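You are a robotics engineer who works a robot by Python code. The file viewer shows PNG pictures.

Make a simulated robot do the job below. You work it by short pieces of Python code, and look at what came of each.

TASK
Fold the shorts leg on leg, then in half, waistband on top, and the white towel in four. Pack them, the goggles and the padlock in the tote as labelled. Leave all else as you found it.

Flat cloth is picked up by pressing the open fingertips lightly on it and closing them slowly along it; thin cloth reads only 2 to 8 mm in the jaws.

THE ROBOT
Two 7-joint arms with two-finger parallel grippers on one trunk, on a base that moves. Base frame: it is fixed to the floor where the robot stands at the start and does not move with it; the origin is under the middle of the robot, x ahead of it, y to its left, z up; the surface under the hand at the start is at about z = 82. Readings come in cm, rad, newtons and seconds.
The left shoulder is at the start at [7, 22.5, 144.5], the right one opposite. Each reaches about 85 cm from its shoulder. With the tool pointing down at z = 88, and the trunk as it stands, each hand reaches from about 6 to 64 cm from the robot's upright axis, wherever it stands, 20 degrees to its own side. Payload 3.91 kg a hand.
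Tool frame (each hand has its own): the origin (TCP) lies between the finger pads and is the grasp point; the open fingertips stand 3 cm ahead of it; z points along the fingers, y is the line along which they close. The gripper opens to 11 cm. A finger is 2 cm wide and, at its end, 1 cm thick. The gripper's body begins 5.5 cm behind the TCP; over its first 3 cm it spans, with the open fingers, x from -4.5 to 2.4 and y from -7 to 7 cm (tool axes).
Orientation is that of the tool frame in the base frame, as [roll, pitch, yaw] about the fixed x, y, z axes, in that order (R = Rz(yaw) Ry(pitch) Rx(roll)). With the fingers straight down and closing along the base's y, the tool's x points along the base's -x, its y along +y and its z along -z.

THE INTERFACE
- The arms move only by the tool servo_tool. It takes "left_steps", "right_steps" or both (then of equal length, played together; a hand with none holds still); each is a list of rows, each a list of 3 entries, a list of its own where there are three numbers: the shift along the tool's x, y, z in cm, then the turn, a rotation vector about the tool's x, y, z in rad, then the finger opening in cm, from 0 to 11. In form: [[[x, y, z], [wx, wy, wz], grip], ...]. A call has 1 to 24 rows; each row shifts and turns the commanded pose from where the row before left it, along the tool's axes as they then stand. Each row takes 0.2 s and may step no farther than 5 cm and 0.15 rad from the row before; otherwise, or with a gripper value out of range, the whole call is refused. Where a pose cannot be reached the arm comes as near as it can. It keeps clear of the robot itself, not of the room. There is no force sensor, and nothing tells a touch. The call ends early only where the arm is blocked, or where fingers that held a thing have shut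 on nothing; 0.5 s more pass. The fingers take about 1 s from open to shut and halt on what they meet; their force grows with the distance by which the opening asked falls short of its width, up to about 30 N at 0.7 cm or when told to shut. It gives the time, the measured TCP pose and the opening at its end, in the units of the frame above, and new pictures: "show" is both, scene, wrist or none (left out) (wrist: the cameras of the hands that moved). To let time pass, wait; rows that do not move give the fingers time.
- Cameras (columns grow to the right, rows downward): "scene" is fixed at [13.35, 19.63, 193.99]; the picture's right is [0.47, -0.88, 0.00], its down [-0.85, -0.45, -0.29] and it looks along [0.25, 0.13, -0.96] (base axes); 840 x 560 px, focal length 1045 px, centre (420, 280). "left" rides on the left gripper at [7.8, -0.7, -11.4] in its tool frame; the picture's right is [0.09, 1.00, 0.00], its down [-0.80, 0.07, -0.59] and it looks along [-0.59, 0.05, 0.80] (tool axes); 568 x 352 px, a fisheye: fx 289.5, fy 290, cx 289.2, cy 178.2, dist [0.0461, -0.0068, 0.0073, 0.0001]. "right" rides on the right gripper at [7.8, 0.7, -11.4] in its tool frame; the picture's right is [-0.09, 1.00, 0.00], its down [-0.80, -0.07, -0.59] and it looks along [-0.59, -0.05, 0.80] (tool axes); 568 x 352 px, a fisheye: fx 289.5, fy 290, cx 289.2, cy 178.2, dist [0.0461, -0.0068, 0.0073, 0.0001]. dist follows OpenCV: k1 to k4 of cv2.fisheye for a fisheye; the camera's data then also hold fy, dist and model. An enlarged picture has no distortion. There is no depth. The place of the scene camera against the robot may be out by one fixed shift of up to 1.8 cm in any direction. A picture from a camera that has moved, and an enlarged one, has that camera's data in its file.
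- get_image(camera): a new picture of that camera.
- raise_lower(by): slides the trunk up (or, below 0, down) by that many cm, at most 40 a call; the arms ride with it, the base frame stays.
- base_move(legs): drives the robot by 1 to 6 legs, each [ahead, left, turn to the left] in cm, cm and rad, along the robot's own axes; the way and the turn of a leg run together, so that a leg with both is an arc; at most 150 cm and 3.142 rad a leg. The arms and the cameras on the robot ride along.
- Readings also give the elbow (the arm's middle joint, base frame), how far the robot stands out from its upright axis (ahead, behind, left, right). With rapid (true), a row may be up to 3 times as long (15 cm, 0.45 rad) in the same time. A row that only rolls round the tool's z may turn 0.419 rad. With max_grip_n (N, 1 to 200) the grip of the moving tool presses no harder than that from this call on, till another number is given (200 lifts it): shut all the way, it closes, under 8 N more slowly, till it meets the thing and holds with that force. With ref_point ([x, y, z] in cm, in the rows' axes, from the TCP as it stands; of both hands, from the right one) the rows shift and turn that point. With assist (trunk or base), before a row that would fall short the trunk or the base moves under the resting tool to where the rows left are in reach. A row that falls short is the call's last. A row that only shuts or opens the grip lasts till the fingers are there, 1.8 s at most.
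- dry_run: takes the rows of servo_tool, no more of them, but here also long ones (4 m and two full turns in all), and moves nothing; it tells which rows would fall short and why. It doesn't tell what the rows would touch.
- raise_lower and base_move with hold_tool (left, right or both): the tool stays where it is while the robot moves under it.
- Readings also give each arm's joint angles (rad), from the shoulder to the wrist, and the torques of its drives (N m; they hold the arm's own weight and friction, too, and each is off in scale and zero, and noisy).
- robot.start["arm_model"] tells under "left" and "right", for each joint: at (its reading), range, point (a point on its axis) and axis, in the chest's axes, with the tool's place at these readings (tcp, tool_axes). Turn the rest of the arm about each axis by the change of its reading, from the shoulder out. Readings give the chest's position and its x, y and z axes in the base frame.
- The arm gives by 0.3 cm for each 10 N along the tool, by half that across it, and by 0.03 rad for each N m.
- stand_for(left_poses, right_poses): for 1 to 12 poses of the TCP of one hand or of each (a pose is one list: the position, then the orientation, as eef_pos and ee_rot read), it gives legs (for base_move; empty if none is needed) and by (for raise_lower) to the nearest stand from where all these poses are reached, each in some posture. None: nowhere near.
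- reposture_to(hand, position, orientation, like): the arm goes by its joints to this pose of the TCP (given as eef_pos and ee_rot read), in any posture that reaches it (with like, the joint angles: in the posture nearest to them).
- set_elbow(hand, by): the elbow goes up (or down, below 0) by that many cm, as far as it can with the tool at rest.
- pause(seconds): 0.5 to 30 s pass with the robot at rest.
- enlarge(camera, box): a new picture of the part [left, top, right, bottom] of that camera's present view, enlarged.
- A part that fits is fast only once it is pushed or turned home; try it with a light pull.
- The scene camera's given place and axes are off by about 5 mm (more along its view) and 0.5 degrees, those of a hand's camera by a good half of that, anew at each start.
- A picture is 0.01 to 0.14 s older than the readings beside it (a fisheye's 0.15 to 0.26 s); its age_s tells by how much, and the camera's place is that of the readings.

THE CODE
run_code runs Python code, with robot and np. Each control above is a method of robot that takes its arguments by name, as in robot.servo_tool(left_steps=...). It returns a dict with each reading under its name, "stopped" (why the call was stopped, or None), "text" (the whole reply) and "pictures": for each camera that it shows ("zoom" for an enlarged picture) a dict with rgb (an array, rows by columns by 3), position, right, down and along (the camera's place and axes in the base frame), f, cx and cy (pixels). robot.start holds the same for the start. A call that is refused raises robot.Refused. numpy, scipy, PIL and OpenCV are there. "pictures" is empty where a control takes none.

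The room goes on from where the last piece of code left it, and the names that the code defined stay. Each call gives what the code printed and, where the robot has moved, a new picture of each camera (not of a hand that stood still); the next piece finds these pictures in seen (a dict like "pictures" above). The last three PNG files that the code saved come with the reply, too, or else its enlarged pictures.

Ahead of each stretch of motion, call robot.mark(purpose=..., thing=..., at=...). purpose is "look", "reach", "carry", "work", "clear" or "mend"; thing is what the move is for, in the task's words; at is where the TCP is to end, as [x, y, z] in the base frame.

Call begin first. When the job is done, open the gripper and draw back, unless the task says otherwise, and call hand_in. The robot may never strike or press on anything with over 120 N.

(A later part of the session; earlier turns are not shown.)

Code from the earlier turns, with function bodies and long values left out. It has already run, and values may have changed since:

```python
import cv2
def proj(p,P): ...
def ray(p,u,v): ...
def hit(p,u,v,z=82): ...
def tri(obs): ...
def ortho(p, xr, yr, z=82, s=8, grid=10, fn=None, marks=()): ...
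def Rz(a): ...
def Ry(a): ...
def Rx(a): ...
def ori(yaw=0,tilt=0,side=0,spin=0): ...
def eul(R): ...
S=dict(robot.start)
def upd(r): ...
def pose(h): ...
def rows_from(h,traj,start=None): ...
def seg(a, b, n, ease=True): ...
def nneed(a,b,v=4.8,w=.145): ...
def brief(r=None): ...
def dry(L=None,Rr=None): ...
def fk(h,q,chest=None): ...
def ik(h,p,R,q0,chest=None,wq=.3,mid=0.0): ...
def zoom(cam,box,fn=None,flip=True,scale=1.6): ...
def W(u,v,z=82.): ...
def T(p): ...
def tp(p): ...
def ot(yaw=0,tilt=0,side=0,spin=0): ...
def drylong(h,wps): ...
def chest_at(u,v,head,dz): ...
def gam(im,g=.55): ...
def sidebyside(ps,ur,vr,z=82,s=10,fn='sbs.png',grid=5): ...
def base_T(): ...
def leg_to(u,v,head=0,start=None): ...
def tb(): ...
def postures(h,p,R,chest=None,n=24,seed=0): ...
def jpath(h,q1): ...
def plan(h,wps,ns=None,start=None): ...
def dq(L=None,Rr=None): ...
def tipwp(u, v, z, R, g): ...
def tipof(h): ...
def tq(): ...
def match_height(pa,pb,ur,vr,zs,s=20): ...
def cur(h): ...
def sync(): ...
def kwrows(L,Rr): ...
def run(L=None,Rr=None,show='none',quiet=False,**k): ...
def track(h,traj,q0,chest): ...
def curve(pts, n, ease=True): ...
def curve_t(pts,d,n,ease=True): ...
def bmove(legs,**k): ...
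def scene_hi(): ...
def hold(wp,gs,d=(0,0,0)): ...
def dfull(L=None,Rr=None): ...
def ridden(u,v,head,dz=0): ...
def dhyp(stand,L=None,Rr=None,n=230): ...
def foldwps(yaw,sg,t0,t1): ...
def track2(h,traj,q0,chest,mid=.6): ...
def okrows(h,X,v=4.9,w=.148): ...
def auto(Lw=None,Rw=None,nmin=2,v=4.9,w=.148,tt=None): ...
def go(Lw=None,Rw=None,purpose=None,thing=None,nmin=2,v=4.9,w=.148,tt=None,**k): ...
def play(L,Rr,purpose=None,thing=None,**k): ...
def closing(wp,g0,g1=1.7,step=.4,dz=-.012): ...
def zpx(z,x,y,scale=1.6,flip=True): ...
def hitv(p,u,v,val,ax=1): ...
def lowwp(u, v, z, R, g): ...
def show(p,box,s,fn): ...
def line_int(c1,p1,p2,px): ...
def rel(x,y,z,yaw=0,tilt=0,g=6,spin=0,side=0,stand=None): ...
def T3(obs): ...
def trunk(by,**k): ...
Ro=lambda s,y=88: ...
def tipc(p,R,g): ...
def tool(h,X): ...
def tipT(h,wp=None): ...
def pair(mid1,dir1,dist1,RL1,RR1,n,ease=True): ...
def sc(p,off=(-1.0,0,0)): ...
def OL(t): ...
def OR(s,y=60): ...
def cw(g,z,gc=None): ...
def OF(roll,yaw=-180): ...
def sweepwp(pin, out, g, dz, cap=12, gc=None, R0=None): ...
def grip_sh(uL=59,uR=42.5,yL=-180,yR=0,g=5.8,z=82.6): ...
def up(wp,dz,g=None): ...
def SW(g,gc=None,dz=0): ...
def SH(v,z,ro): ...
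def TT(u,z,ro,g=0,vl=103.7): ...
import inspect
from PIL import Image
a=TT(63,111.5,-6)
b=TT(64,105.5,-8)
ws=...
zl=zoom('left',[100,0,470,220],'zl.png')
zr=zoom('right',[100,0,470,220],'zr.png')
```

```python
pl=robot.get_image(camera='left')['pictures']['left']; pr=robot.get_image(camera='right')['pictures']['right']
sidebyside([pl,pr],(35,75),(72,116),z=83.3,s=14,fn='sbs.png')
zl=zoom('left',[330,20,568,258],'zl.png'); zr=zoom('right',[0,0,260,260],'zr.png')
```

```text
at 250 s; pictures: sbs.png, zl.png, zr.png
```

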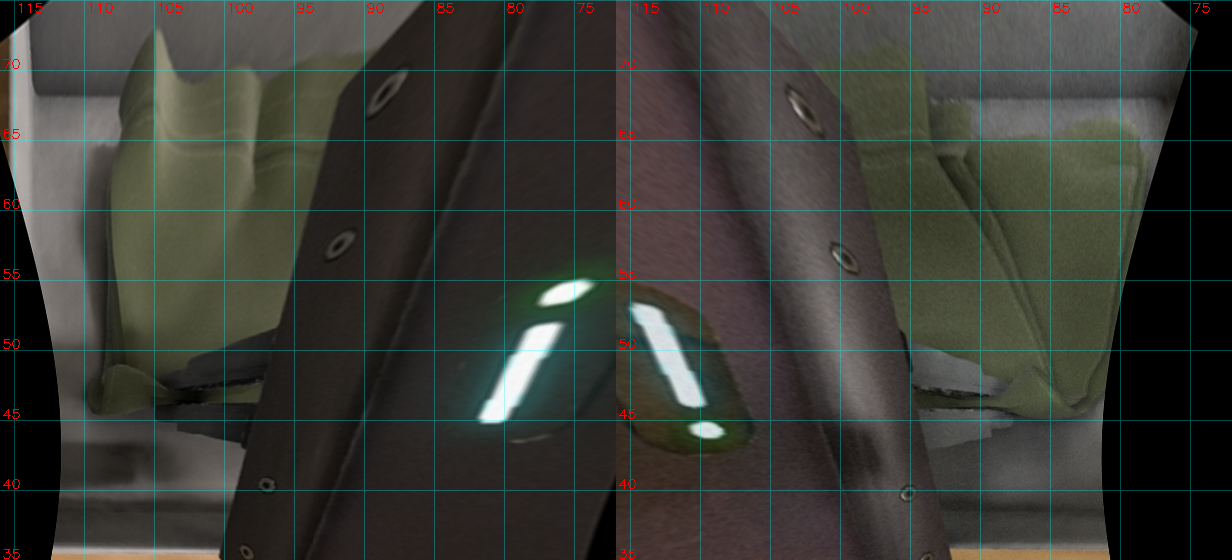

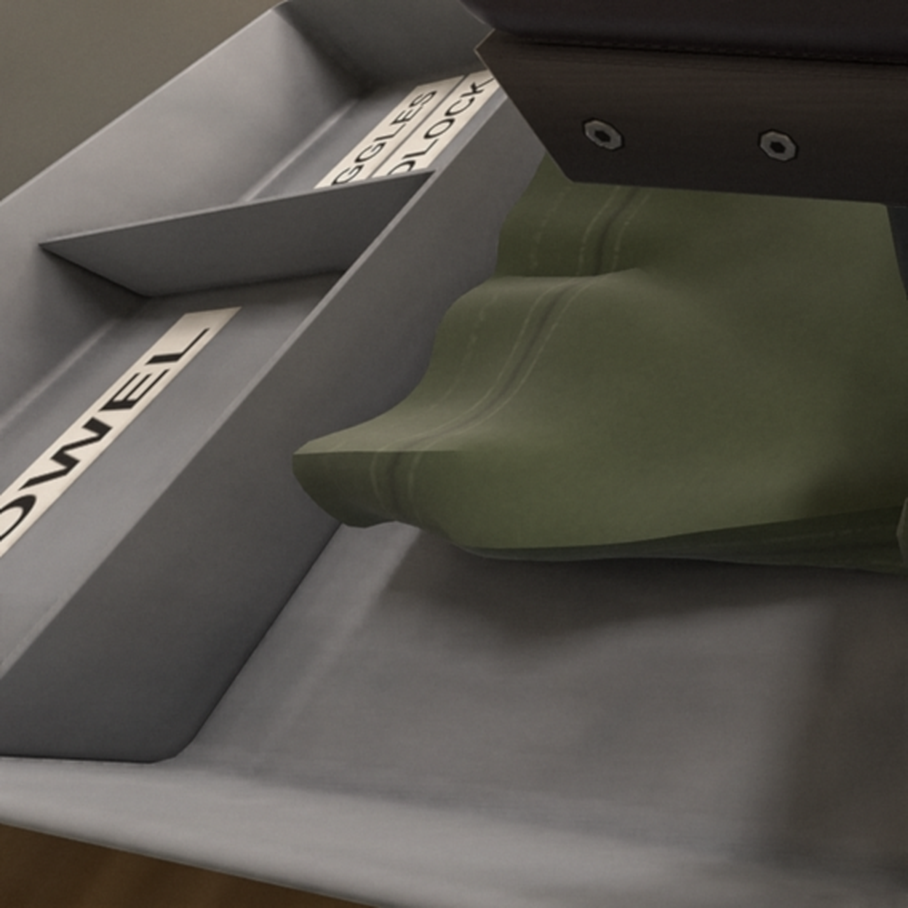

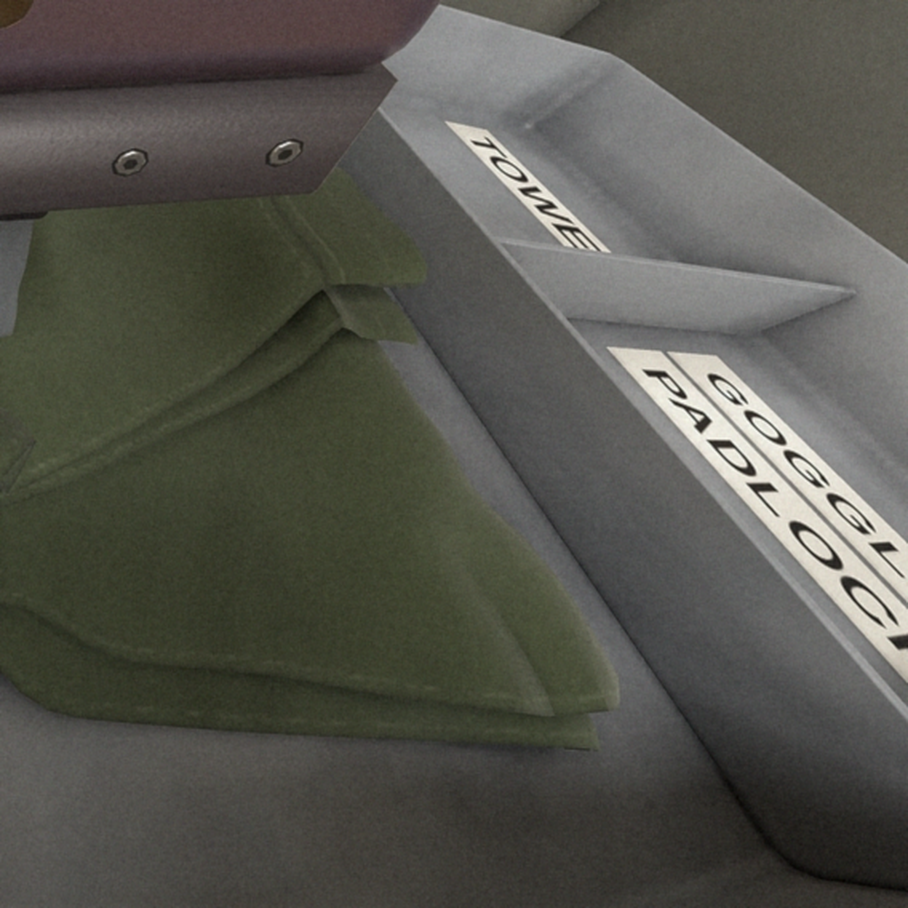

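```python
ws=[TT(45.7,84.3,-15,0,104.5),TT(45.6,84.5,-15,1.5,104.5),TT(45.6,84.8,-15,2.7,104.5),TT(45.6,85.4,-15,3.8,104.5),TT(45.5,86.5,-15,4.5,104.5),TT(45.3,88,-14,4.5,104.5),TT(45.3,90.5,-12,4.5,104.3),
    TT(46,94,-9,4.5,103.5),TT(48,98,-6,4.5,102),TT(50.5,101.5,-3,4.5,100.5),TT(52,103.5,0,4.5,99.5)]
L=[w[0] for w in ws]; Rr=[w[1] for w in ws]
ch=(np.array(S['chest position']),np.array(S['chest axes']).T)
for q,e,m,el in track2('left',L,S['left_joint angles'],ch): print(np.round(q,2),round(e,2),np.round(T(ch[0]+ch[1]@el),1))
print(dq(L,Rr))
```

```text
[ 1.36  0.92 -1.98  1.74 -0.75 -0.26  0.14] 0.0 [ 14.9 112.6 127.6]
[ 1.29  0.94 -1.87  1.75 -0.8  -0.29  0.1 ] 0.0 [ 13.9 112.5 126.5]
[ 1.23  0.95 -1.79  1.75 -0.84 -0.31  0.08] 0.0 [ 13.3 112.4 125.8]
[ 1.2   0.97 -1.73  1.76 -0.87 -0.32  0.07] 0.0 [ 12.8 112.3 125.4]
[ 1.19  0.99 -1.68  1.78 -0.92 -0.33  0.08] 0.0 [ 12.3 112.3 125.4]
[ 1.2   0.99 -1.65  1.81 -0.98 -0.32  0.11] 0.0 [ 12.2 112.4 125.9]
[ 1.28  0.98 -1.65  1.83 -1.09 -0.28  0.18] 0.0 [ 12.9 112.6 127.1]
[ 1.43  0.92 -1.71  1.85 -1.2  -0.2   0.3 ] 0.0 [ 15.1 112.8 129.5]
[ 1.63  0.8  -1.82  1.82 -1.26 -0.05  0.43] 0.0 [ 19.  112.2 133.4]
[ 1.81  0.64 -1.94  1.75 -1.27  0.12  0.51] 0.0 [ 22.9 110.4 137.8]
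[ 1.92  0.51 -2.04  1.68 -1.24  0.27  0.55] 0.0 [ 25.7 108.2 141. ]
every row is in reach
at 250 s; pictures: scene
```

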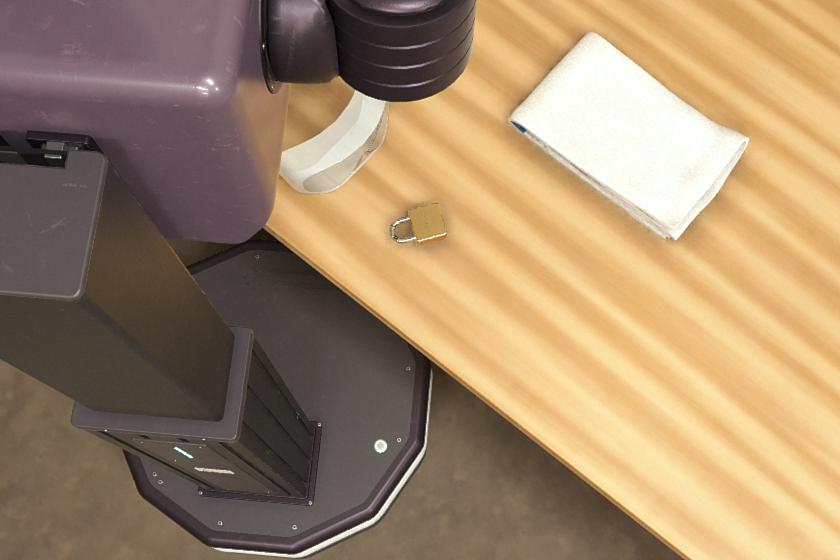

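```python
L.insert(3,L[2]); Rr.insert(3,Rr[2])
r=play(L,Rr,'clear','shorts',show='wrist')
print(T(S['left_elbow']),T(S['right_elbow']))
pl=robot.get_image(camera='left')['pictures']['left']; pr=robot.get_image(camera='right')['pictures']['right']
zl=zoom('left',[130,0,450,230],'zl.png'); zr=zoom('right',[130,0,450,230],'zr.png')
sidebyside([pl,pr],(35,75),(72,116),z=83.3,s=14,fn='sbs.png')
```

```text
t 253.9 stopped None base [28.9, 56.18, 0.396] trunk [-81.9, 12.1] out [56.0, 26.0, 44.0, 33.0]
left [69.85, 87.89, 106.43] [3.14, 0.0, 1.381] w 4.47 q [1.909, 0.518, -2.011, 1.693, -1.267, 0.253, 0.56] elb [45.3, 101.8, 140.6]
right [66.38, 72.29, 106.48] [-3.14, 0.0, -1.761] w 4.52 q [1.918, 0.204, -1.915, 1.843, -1.22, 0.25, 2.217] elb [71.9, 45.2, 141.9]
t 253.9 [('left', 'tip', [52.15, 99.42, 103.43], 'err', [0.14, -0.08, -0.07], 'w', 4.47), ('right', 'tip', [51.66, 83.45, 103.48], 'err', [0.16, -0.05, -0.02], 'w', 4.52)]
[ 25.42219463 108.48521567 140.6       ] [ 62.15681791  57.87210025 141.9       ]
at 254 s; pictures: scene, right, left, zl.png, zr.png, sbs.png
```

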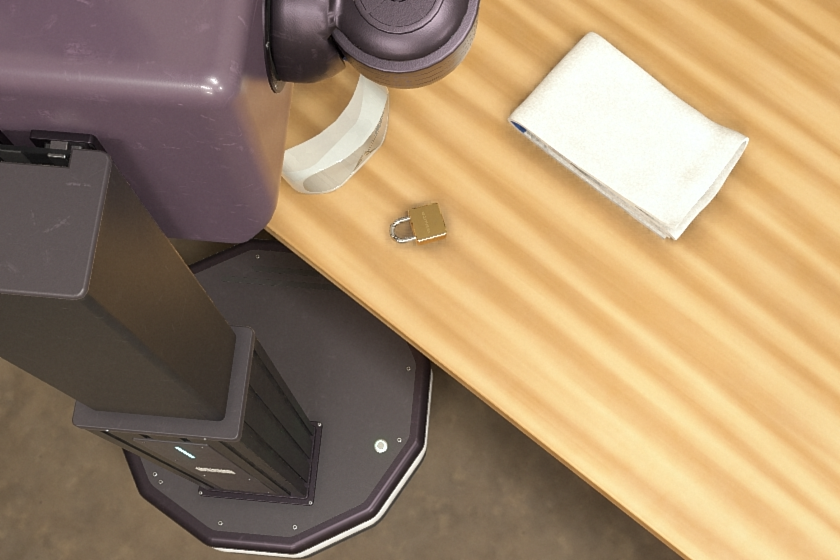

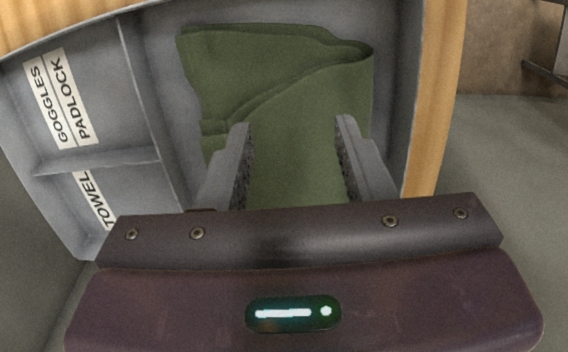

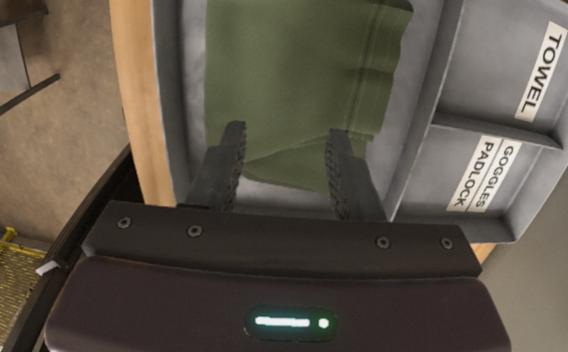

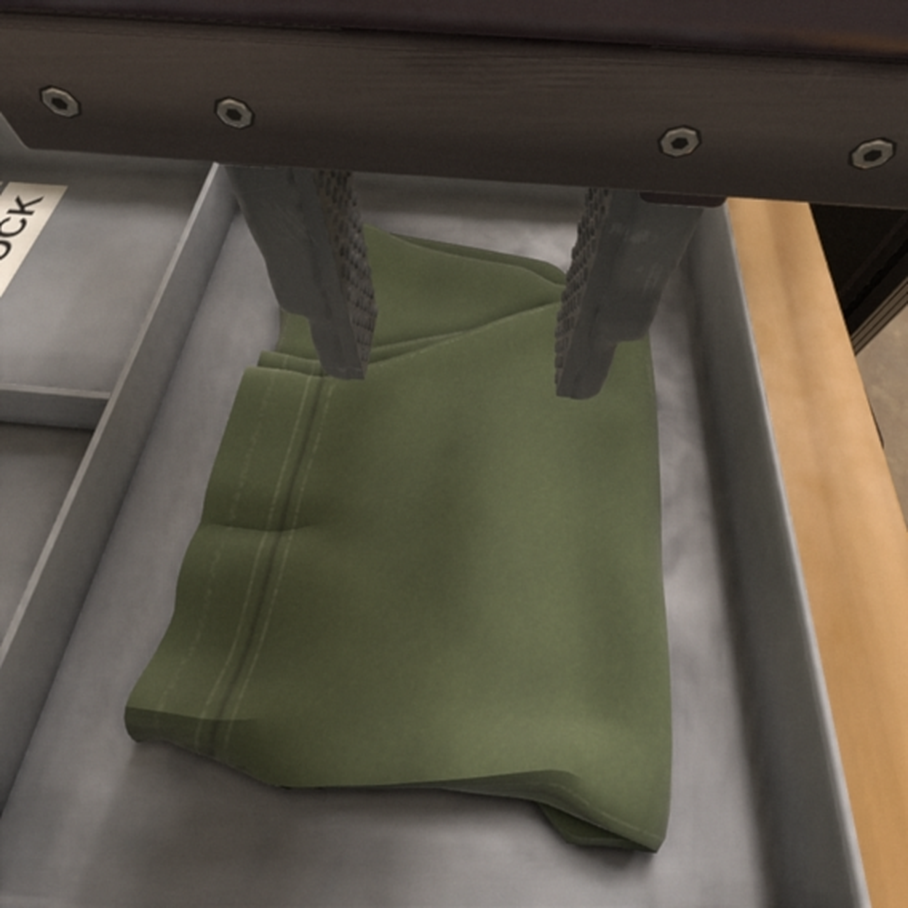

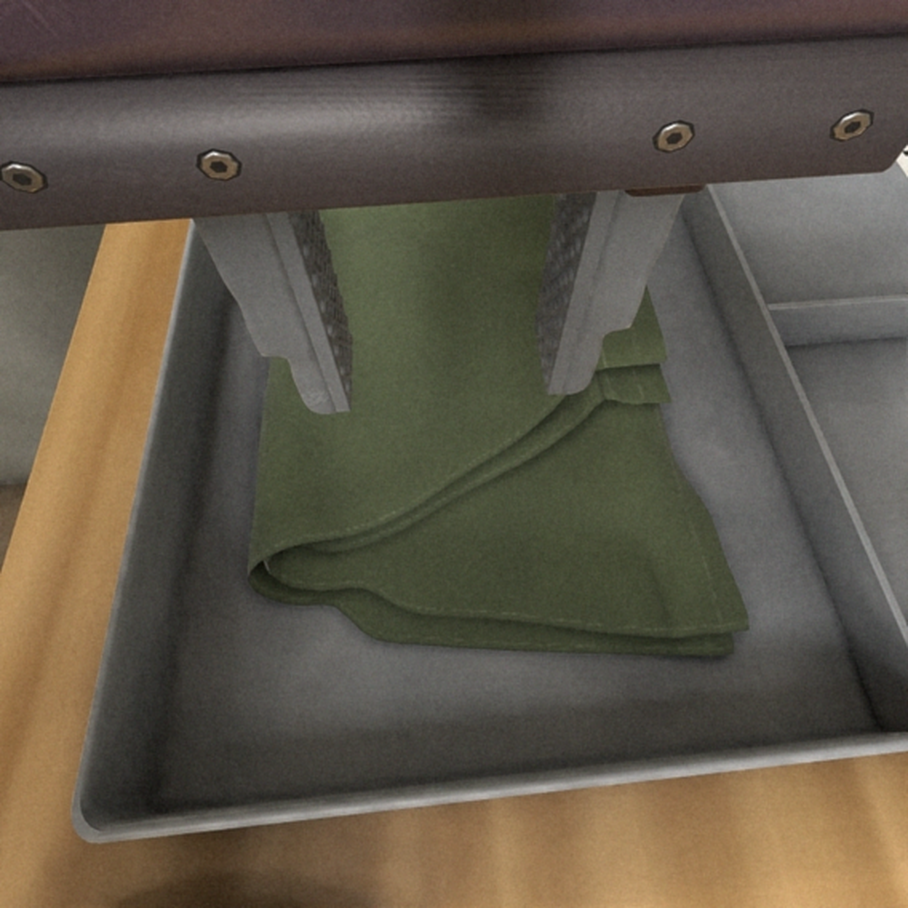

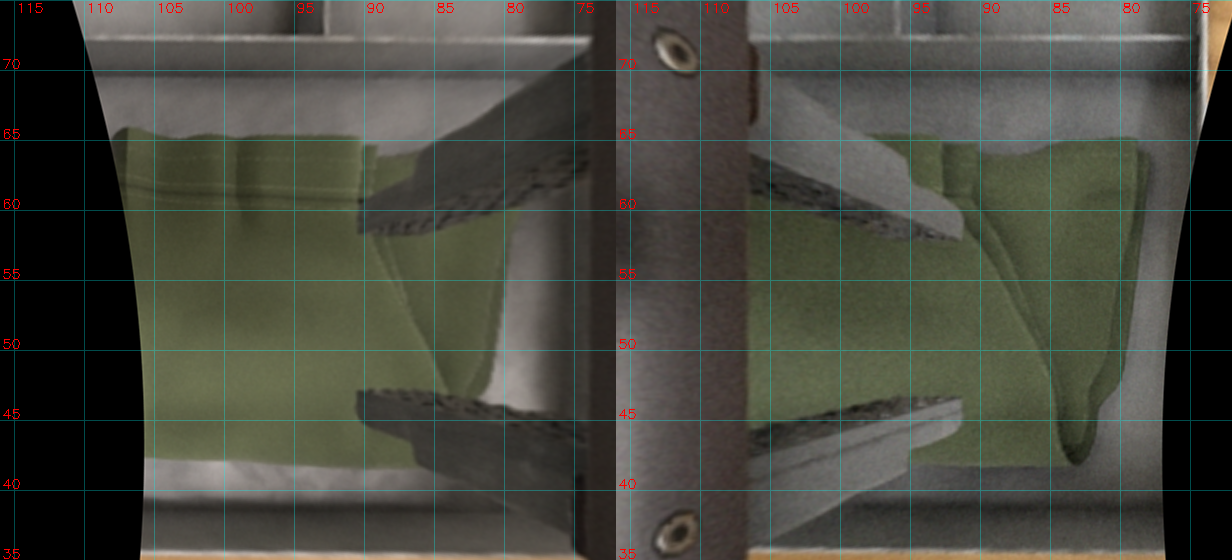

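```python
ptsL=[(128,712),(135,740),(290,788),(430,790),(540,810),(580,848),(660,852),(670,700),(655,400),(245,370),(205,520)]
ptsR=[(733,655),(748,628),(560,652),(380,640),(330,605),(270,600),(250,572),(668,402),(668,358),(690,490)]
for z in (82.6,83.5,84.5):
    print(z,[np.round(T(hit(zl,*zpx(zl,*p),z))[:2],1).tolist() for p in ptsL])
    print(z,[np.round(T(hit(zr,*zpx(zr,*p),z))[:2],1).tolist() for p in ptsR])
zl2=zoom('left',[170,0,440,110],'zl2.png',scale=1.8)
im=np.hstack([ortho(tp(zl),(38,72),(90,115),z=83,s=20,grid=5),ortho(tp(zr),(38,72),(73,90),z=83,s=20,grid=5)])
Image.fromarray(im).save('o.png')
```

```text
82.6 [[66.1, 107.0], [65.4, 108.0], [58.3, 109.0], [52.5, 108.6], [47.9, 108.8], [46.3, 109.8], [43.1, 109.7], [42.1, 104.5], [41.5, 89.9], [65.7, 90.0], [65.3, 98.7]]
82.6 [[64.3, 78.0], [65.3, 79.0], [56.3, 78.8], [47.9, 80.1], [45.6, 81.8], [42.7, 82.2], [41.6, 83.6], [64.8, 90.6], [65.6, 93.4], [64.6, 85.6]]
83.5 [[65.7, 107.0], [65.1, 108.0], [58.2, 109.0], [52.5, 108.5], [48.0, 108.8], [46.4, 109.8], [43.3, 109.6], [42.4, 104.6], [41.7, 90.3], [65.3, 90.5], [65.0, 98.9]]
83.5 [[63.9, 77.9], [65.0, 78.9], [56.1, 78.7], [48.0, 79.9], [45.7, 81.6], [42.9, 82.1], [41.8, 83.4], [64.5, 90.2], [65.3, 93.0], [64.2, 85.3]]
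84.5 [[65.3, 107.0], [64.7, 107.9], [58.0, 108.9], [52.4, 108.5], [48.1, 108.7], [46.6, 109.7], [43.5, 109.6], [42.6, 104.7], [42.0, 90.8], [64.9, 91.0], [64.6, 99.2]]
84.5 [[63.5, 77.8], [64.6, 78.8], [56.0, 78.6], [48.1, 79.8], [45.9, 81.4], [43.1, 81.9], [42.1, 83.2], [64.1, 89.8], [64.8, 92.5], [63.8, 85.0]]
at 254 s; pictures: zl2.png, o.png
```

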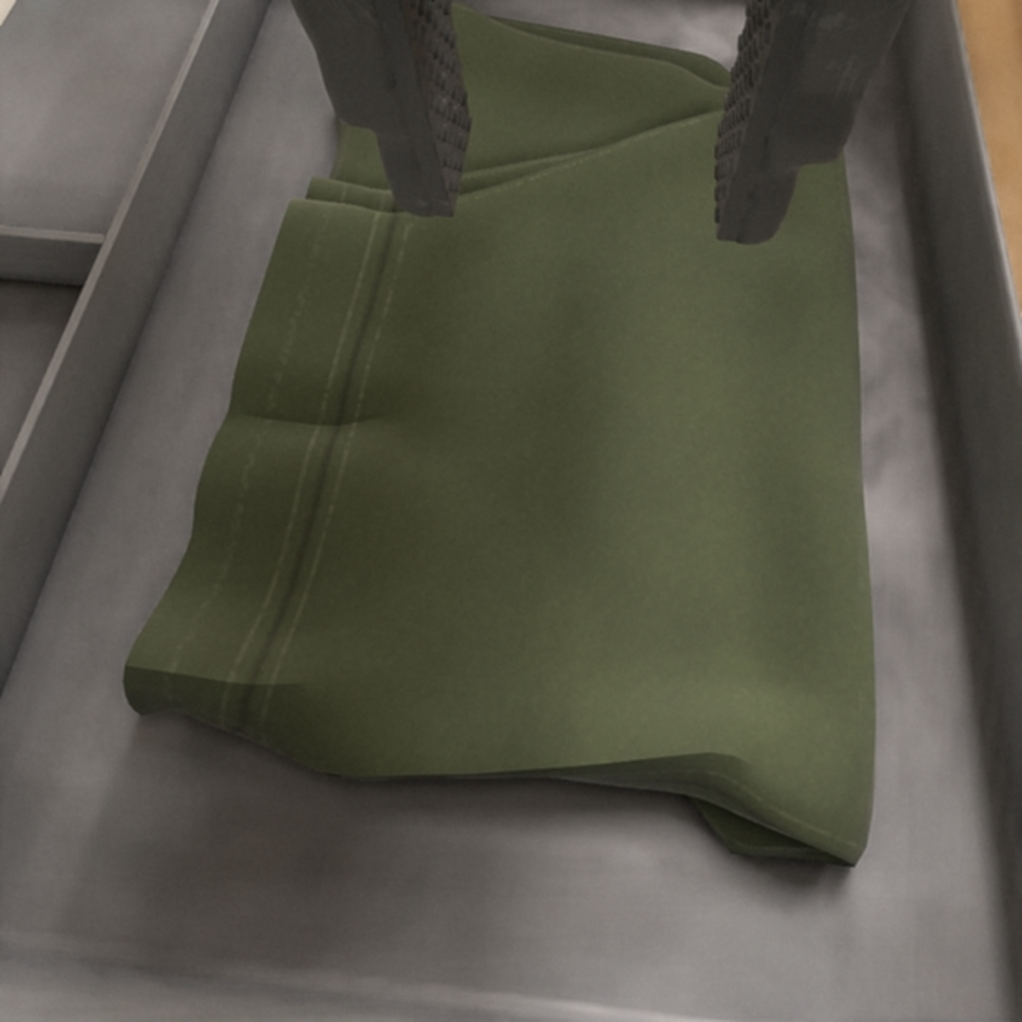

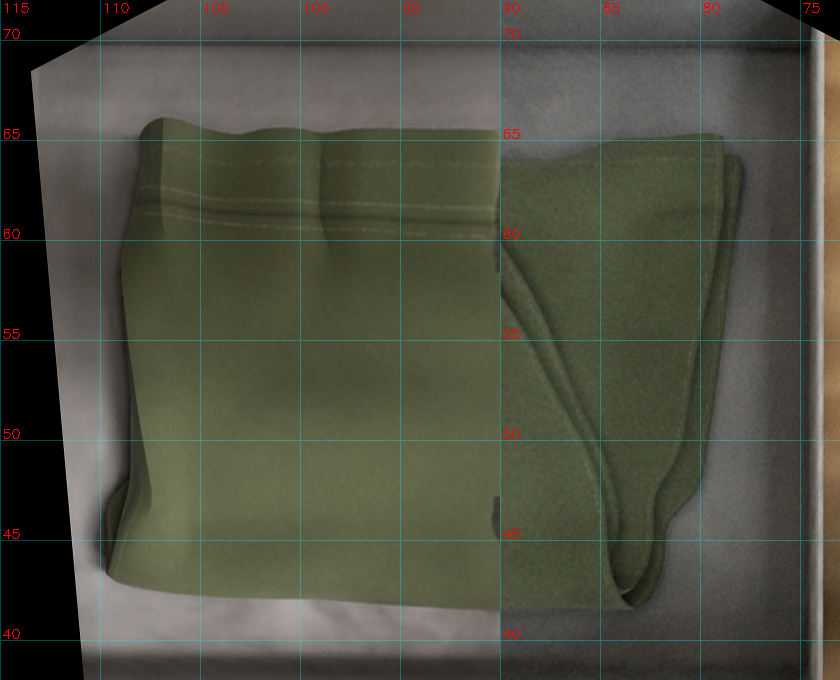

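```python
p0=robot.start['pictures']['scene']
ortho(tp(sc(p0)),(25,100),(-20,75),z=82.3,s=11,grid=5,fn='o.png')
P=np.array([[65.9,107],[65.4,108],[58.3,109],[52.5,108.6],[46.3,109.8],[43.1,109.7],[42.2,104.5],[41.6,90],[41.8,83.4],[42.7,82.2],[47.9,80.1],[56.3,78.8],[64.3,78.0],[65.2,79],[65.4,90.4]],np.float32)
print(cv2.minAreaRect(P))
for a in range(0,8):
    R=Rz(a)[:2,:2]; Q=P@R; print(a,np.ptp(Q,axis=0).round(1), np.ptp(P@R.T,axis=0).round(1))
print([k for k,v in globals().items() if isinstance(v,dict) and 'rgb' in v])
```

```text
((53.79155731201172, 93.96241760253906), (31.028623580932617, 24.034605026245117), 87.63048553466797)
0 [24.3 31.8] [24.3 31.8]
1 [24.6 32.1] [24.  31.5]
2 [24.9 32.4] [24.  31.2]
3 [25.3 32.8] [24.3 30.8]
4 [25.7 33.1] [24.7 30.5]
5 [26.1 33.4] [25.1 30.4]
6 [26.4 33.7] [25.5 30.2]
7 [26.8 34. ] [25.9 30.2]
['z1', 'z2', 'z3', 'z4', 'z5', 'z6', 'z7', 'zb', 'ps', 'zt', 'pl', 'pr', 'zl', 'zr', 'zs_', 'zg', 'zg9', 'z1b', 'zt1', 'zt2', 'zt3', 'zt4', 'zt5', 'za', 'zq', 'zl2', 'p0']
at 254 s; pictures: o.png
```

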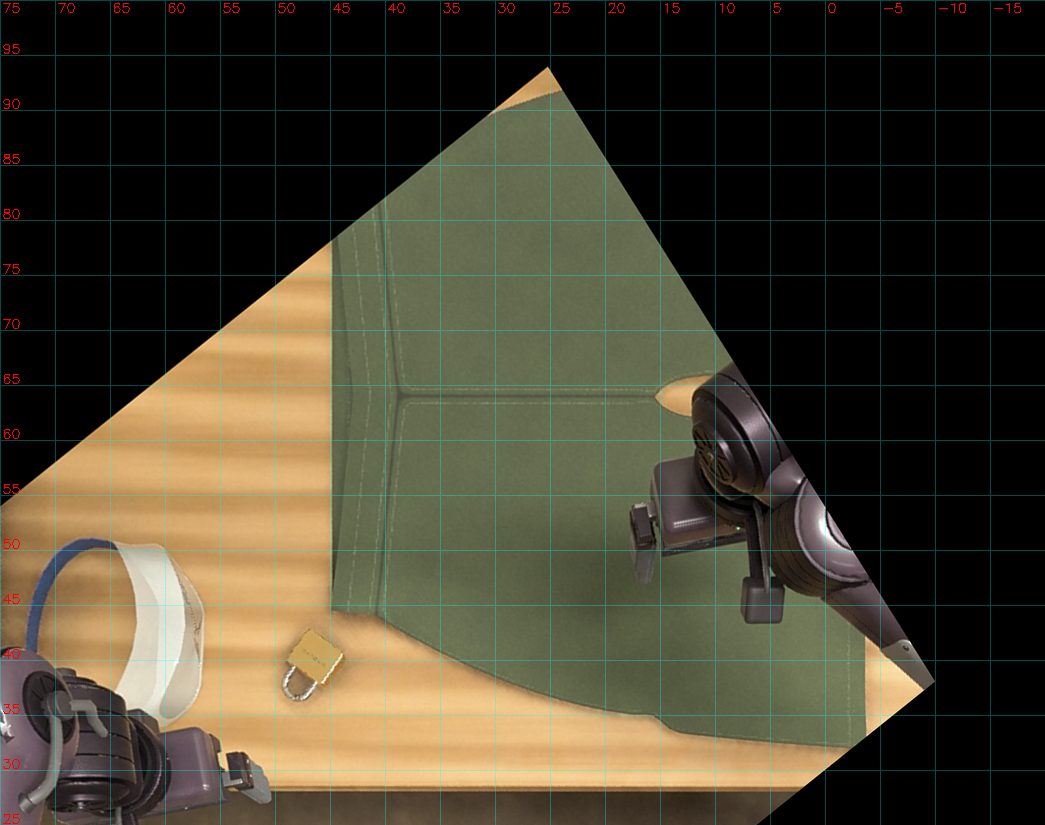

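```python
import itertools,time
# left hand: camera toward +u at the pick (yaw -180), toward +v at the lay-down
def TL(u,z,ro,g=0,v=104.0): return tipc((u,v,z),Rz(90)@OF(ro,-180),g)
pick=[tipc((63,45,92),OF(0,-180),7),tipc((63,44,83),OF(0,-180),7),tipc((63,35,105),OF(0,-180),0),tipc((65,42,113),OF(0,-180),0)]
lay=[tipc((78,75,114),Rz(45)@OF(-5,-180),0),TL(93,112,-15),TL(96,103,-22),TL(88,95,-20),TL(77.5,84,-15)]
q0=np.array(S['left_joint angles'])
t0=time.time(); res=[]
for u0,v0,hd,dz in itertools.product((20,24),(62,68,74),(-25,-10,5),(-12,-20)):
    ch=chest_at(u0,v0,hd,dz)
    r1=track2('left',pick+lay,q0,ch)
    e=[x[1] for x in r1]; ev=max(T(ch[0]+ch[1]@x[3])[1] for x in r1)
    res.append((max(e),u0,v0,hd,dz,np.round(e,1).tolist(),round(ev,1),round(min(x[2] for x in r1),2), round(min(x[0][3] for x in r1),2)))
for x in sorted(res)[:14]: print(x[1:])
print(time.time()-t0)
```

```text
(20, 62, -25, -12, [0.0, 0.0, 0.0, 0.0, 0.0, 0.0, 0.0, 0.0, 0.0], np.float64(106.7), np.float64(0.02), np.float64(0.85))
(24, 62, -25, -12, [0.0, 0.0, 0.0, 0.0, 0.0, 0.0, 0.0, 0.0, 0.0], np.float64(108.0), np.float64(0.02), np.float64(1.09))
(20, 62, -25, -20, [0.0, 0.0, 0.0, 0.0, 0.0, 0.0, 0.0, 0.0, 0.0], np.float64(108.5), np.float64(0.02), np.float64(0.72))
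(24, 68, -25, -12, [0.0, 0.0, 0.0, 0.0, 0.0, 0.0, 0.0, 0.0, 0.0], np.float64(113.4), np.float64(0.02), np.float64(0.99))
(20, 68, -25, -12, [0.0, 0.0, 0.0, 0.0, 0.0, 0.0, 0.0, 0.0, 0.0], np.float64(112.1), np.float64(0.03), np.float64(0.84))
(20, 68, -25, -20, [0.0, 0.0, 0.1, 0.0, 0.0, 0.0, 0.0, 0.0, 0.0], np.float64(114.0), np.float64(0.02), np.float64(0.92))
(24, 62, -10, -12, [0.0, 0.0, 1.9, 0.0, 0.0, 0.0, 0.0, 0.0, 0.0], np.float64(110.0), np.float64(0.02), np.float64(0.95))
(24, 62, -10, -20, [0.0, 0.0, 2.1, 0.0, 0.0, 0.0, 0.0, 0.0, 0.0], np.float64(111.4), np.float64(0.02), np.float64(0.85))
(24, 68, -25, -20, [0.0, 0.0, 0.0, 0.0, 0.0, 2.3, 0.0, 0.0, 0.0], np.float64(115.0), np.float64(0.02), np.float64(1.04))
(20, 62, -10, -12, [0.0, 0.0, 2.6, 0.0, 0.0, 0.0, 0.0, 0.0, 0.0], np.float64(108.3), np.float64(0.02), np.float64(0.61))
(20, 62, -10, -20, [0.0, 0.0, 2.8, 0.0, 0.0, 0.3, 0.0, 0.0, 0.0], np.float64(109.9), np.float64(0.02), np.float64(0.35))
(24, 62, -25, -20, [0.0, 0.0, 0.0, 0.0, 0.7, 2.9, 0.0, 0.0, 0.0], np.float64(109.3), np.float64(0.02), np.float64(0.95))
(24, 74, -25, -12, [0.0, 0.0, 4.4, 0.0, 0.0, 0.0, 0.0, 0.0, 0.0], np.float64(118.3), np.float64(0.02), np.float64(0.74))
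(24, 74, -25, -20, [0.0, 0.0, 4.6, 0.0, 0.0, 0.7, 0.0, 0.0, 0.0], np.float64(120.2), np.float64(0.02), np.float64(0.89))
7.615167140960693
at 254 s; pictures: none, as the robot has not moved
```

```python
rp=[tipc((48,20,108),Rz(-10)@OF(0,0),4.5)]
for st in [(19,61,-25),(20,62,-28),(18,61,-32),(21,63,-32)]:
    print('==',st)
    print(' towel',dhyp(st,pick+lay,rp*9))
    for dz in (0,12):
        for yaw in (-180,0):
            gg=[tipc((55,75,104),OF(0,-180) if yaw else Rz(90)@OF(0,-180),9),tipc((41.5,60,96),OF(0,yaw),9),tipc((41.5,60,85),OF(0,yaw),9),tipc((41.5,60,97),OF(0,yaw),9),tipc((84,84,98),Rz(90)@OF(0,yaw),9),tipc((90,84,85.5),Rz(90)@OF(-10,yaw),9)]
            print(' gog',dz,yaw,dhyp(st+(dz,),gg,rp*6,n=200))
```

```text
== (19, 61, -25)
 towel every row is in reach
 gog 0 -180 left hand would fall short: row 1, 2, 3, 4, 5 (row 1: joint 4, 5 at its end (1 is at the shoulder); short by 3.0 cm and 0.052 rad; another posture of the arm reaches the last pose; with assist the rob
 gog 0 0 left hand would fall short: row 1, 2, 3, 4, 5, 6 (row 1: joint 4, 5 at its end (1 is at the shoulder); short by 2.9 cm and 0.105 rad; another posture of the arm reaches the last pose; with assist the 
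 gog 12 -180 every row is in reach
 gog 12 0 left hand would fall short: row 2, 3, 4, 5, 6 (row 2: joint 5, 7 at its end (1 is at the shoulder); short by 5.4 cm and 0.384 rad; another posture of the arm reaches the last pose; with assist the rob
== (20, 62, -28)
 towel left hand would fall short: row 6, 7 (row 6: joint 3, 5 at its end (1 is at the shoulder); short by 27.7 cm and 0.698 rad; another posture of the arm reaches the last pose; with assist the robot looks for a place from which the ro
 gog 0 -180 left hand would fall short: row 1, 2, 3, 4, 5 (row 1: joint 4, 5 at its end (1 is at the shoulder); short by 5.3 cm and 0.087 rad; another posture of the arm reaches the last pose; with assist the rob
 gog 0 0 left hand would fall short: row 1, 2, 3, 4, 5, 6 (row 1: joint 4, 5 at its end (1 is at the shoulder); short by 5.4 cm and 0.209 rad; another posture of the arm reaches the last pose; with assist the 
 gog 12 -180 every row is in reach
 gog 12 0 left hand would fall short: row 2, 3, 5 (row 2: joint 5, 7 at its end (1 is at the shoulder); short by 6.4 cm and 0.471 rad; another posture of the arm reaches the last pose; with assist the robot loo
== (18, 61, -32)
 towel left hand would fall short: row 5, 6, 7, 8, 9 (row 5: joint 3, 5 at its end (1 is at the shoulder); short by 3.1 cm and 0.07 rad; another posture of the arm reaches the last pose; with assist the robot looks for a place from which
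 gog 0 -180 left hand would fall short: row 1, 2, 3, 4, 5 (row 1: joint 4, 5 at its end (1 is at the shoulder); short by 5.8 cm and 0.087 rad; another posture of the arm reaches the last pose; with assist the rob
 gog 0 0 left hand would fall short: row 1, 2, 3, 4, 5, 6 (row 1: joint 4, 5 at its end (1 is at the shoulder); short by 5.9 cm and 0.209 rad; another posture of the arm reaches the last pose; with assist the 
 gog 12 -180 every row is in reach
 gog 12 0 left hand would fall short: row 2, 3, 4, 5, 6 (row 2: joint 5, 7 at its end (1 is at the shoulder); short by 5.1 cm and 0.367 rad; another posture of the arm reaches the last pose; with assist the rob
== (21, 63, -32)
 towel left hand would fall short: row 5, 6, 7, 8, 9 (row 5: joint 3, 5 at its end (1 is at the shoulder); short by 2.6 cm and 0.052 rad; another posture of the arm reaches the last pose; with assist the robot looks for a place from whic
 gog 0 -180 left hand would fall short: row 1, 2, 3, 4, 5 (row 1: joint 4, 5 at its end (1 is at the shoulder); short by 7.9 cm and 0.122 rad; another posture of the arm reaches the last pose; with assist the rob
 gog 0 0 left hand would fall short: row 1, 2, 3, 4, 5, 6 (row 1: joint 4, 5 at its end (1 is at the shoulder); short by 7.9 cm and 0.279 rad; another posture of the arm reaches the last pose; with assist the 
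 gog 12 -180 every row is in reach
 gog 12 0 left hand would fall short: row 2, 3, 5 (row 2: joint 5, 7 at its end (1 is at the shoulder); short by 7.3 cm and 0.541 rad; another posture of the arm reaches the last pose; with assist the robot loo
at 254 s; pictures: scene
```

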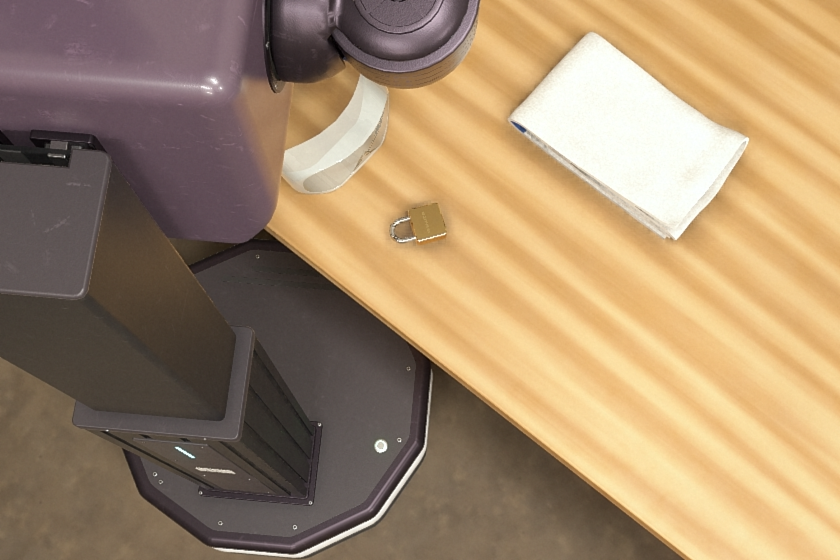

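```python
def ok(t): return 'OK' if 'every row' in t else t[t.find('row'):][:90]
for dz in (0,5):
  for hd in (-14,-18,-22,-26):
    for u0,v0 in ((19,58),(19,61),(22,58),(22,61)):
        print(dz,hd,u0,v0,ok(dhyp((u0,v0,hd,dz),pick+lay,rp*9)))
```

```text
0 -14 19 58 OK
0 -14 19 61 OK
0 -14 22 58 OK
0 -14 22 61 row 1, 2, 3, 4, 5, 6, 7, 8, 9 (row 1: joint 3, 5 at its end (1 is at the shoulder); short 
0 -18 19 58 OK
0 -18 19 61 OK
0 -18 22 58 OK
0 -18 22 61 OK
0 -22 19 58 OK
0 -22 19 61 OK
0 -22 22 58 OK
0 -22 22 61 OK
0 -26 19 58 row 6 (row 6: joint 3, 5 at its end (1 is at the shoulder); short by 28.6 cm and 0.698 rad
0 -26 19 61 OK
0 -26 22 58 row 5, 6, 7, 8, 9 (row 5: joint 3, 5 at its end (1 is at the shoulder); short by 1.2 cm an
0 -26 22 61 row 6, 7 (row 6: joint 3, 5 at its end (1 is at the shoulder); short by 27.7 cm and 0.698 
5 -14 19 58 OK
5 -14 19 61 OK
5 -14 22 58 OK
5 -14 22 61 OK
5 -18 19 58 OK
5 -18 19 61 OK
5 -18 22 58 OK
5 -18 22 61 OK
5 -22 19 58 OK
5 -22 19 61 OK
5 -22 22 58 OK
5 -22 22 61 OK
5 -26 19 58 OK
5 -26 19 61 OK
5 -26 22 58 row 6 (row 6: joint 3, 5 at its end (1 is at the shoulder); short by 26.6 cm and 0.663 rad
5 -26 22 61 OK
at 254 s; pictures: scene
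```

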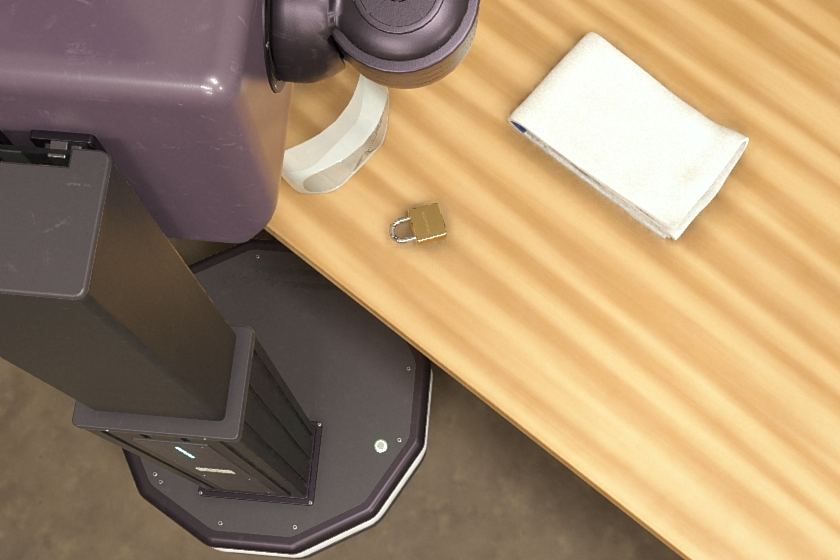

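```python
gg=[tipc((58,72,104),Rz(45)@OF(0,-180),9),tipc((41.5,60,96),OF(0,-180),9),tipc((41.5,60,85),OF(0,-180),9),tipc((43,61,97),OF(0,-180),9),tipc((84,84,98),Rz(90)@OF(0,-180),9),tipc((90,84,85.5),Rz(90)@OF(-10,-180),9),tipc((88,84,98),Rz(90)@OF(-5,-180),9),
    tipc((40,46,94),Rz(-40)@OF(0,-180),6),tipc((40,46,82.3),Rz(-40)@OF(0,-180),6),tipc((42,48,98),Rz(-40)@OF(0,-180),6),tipc((76,84,96),Rz(30)@OF(0,-180),6),tipc((76,84,82.6),Rz(30)@OF(0,-180),6)]
for dz in (4,8,12):
  for st in ((19.5,59.5,-19),(20.5,60,-22),(18,59,-22)):
    print(dz,st,'towel',ok(dhyp(st+(dz,),pick+lay,rp*9)),'| gog',ok(dhyp(st+(dz,),gg,rp*len(gg))))
zt=zoom('scene',[480,10,780,260],'zt.png',scale=1.2)
zp=zoom('scene',[270,60,470,260],'zp.png',scale=1.2)
ortho(tp(sc(zt)),(50,76),(18,52),z=83,s=24,grid=2,fn='o.png')
```

```text
4 (19.5, 59.5, -19) towel OK | gog OK
4 (20.5, 60, -22) towel OK | gog OK
4 (18, 59, -22) towel OK | gog OK
8 (19.5, 59.5, -19) towel OK | gog OK
8 (20.5, 60, -22) towel OK | gog OK
8 (18, 59, -22) towel OK | gog OK
12 (19.5, 59.5, -19) towel OK | gog OK
12 (20.5, 60, -22) towel OK | gog OK
12 (18, 59, -22) towel OK | gog OK
at 254 s; pictures: scene, zt.png, zp.png, o.png
```

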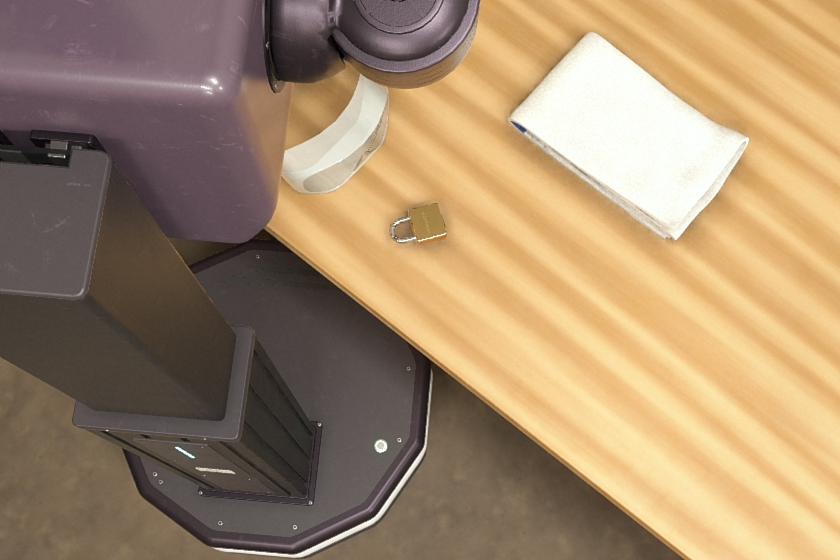

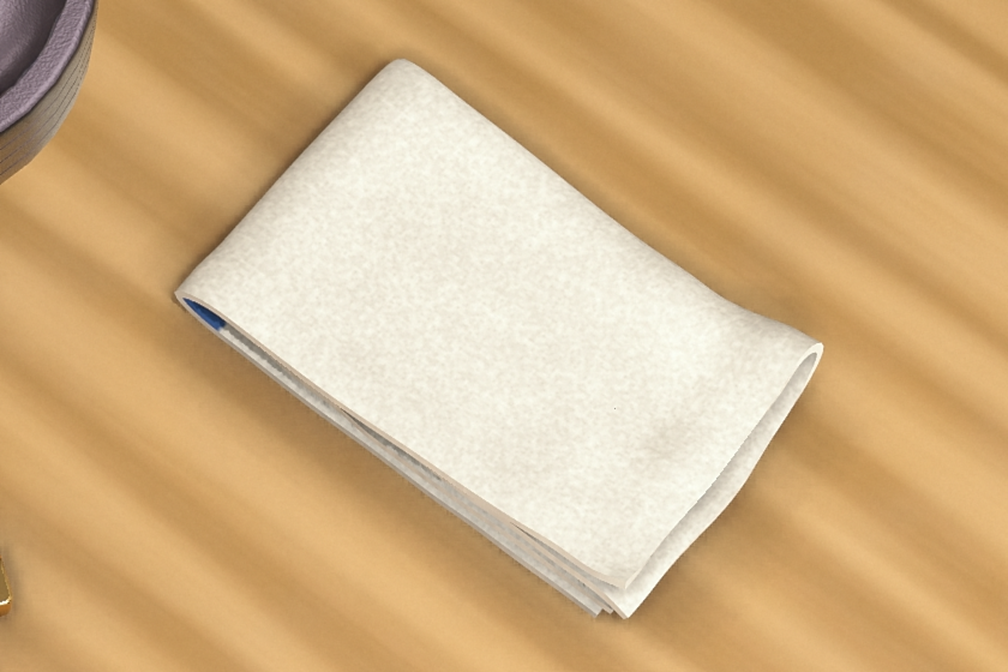

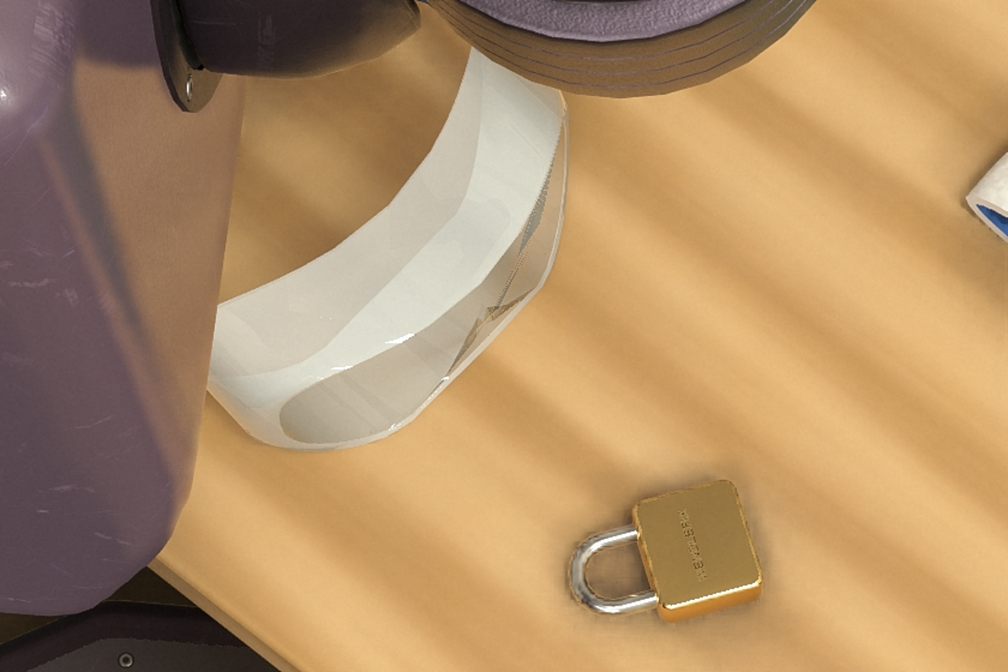

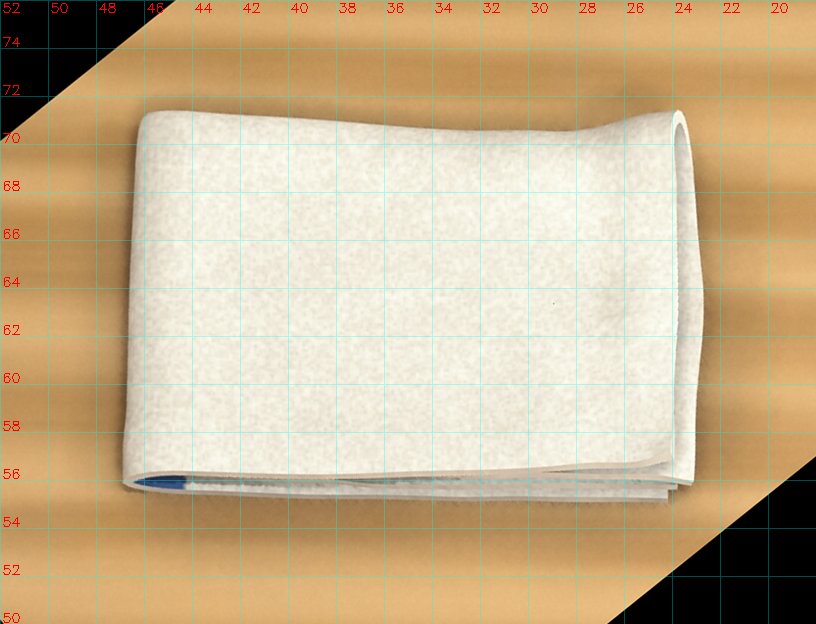

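```python
robot.mark(purpose='reach',thing='white towel',at=W(63,45,92).tolist())
trunk(7)
r=bmove([leg_to(19.5,59.5,-20)])
print(T(S['left_elbow']),T(S['right_elbow']))
import linecache
ks=[k for k,v in linecache.cache.items() if len(v)>2 and any('sweepwp(' in l for l in v[2]) and not k.endswith('.py')]
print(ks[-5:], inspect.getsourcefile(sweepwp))
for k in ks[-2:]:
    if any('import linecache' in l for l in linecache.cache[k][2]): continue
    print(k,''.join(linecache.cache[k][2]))
```

```text
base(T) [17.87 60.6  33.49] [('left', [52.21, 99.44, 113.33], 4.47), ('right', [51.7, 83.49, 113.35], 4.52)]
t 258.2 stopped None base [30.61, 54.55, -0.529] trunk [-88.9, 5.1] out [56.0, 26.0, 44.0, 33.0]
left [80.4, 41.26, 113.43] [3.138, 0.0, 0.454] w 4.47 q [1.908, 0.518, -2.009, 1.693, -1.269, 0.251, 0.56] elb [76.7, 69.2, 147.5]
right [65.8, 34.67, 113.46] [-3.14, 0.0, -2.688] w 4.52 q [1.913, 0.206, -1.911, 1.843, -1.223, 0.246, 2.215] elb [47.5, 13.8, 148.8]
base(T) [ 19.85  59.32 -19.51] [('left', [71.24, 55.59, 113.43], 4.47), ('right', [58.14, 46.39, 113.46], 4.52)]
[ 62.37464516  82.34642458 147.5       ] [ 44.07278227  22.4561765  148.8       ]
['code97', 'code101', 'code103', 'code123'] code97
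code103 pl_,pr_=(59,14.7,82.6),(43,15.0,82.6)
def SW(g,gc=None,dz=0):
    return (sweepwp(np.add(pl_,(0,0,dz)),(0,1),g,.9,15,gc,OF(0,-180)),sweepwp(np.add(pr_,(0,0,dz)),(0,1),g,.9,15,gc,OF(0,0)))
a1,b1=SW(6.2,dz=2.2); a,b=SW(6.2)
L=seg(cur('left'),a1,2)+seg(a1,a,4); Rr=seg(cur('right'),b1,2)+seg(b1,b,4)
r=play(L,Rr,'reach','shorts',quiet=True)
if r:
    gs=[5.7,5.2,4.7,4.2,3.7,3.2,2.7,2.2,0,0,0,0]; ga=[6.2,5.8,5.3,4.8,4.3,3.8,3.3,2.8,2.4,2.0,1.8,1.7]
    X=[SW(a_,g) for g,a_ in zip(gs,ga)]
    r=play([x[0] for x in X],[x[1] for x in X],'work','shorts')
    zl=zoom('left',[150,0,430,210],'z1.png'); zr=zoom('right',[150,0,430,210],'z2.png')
at 258 s; pictures: scene, right, left
```

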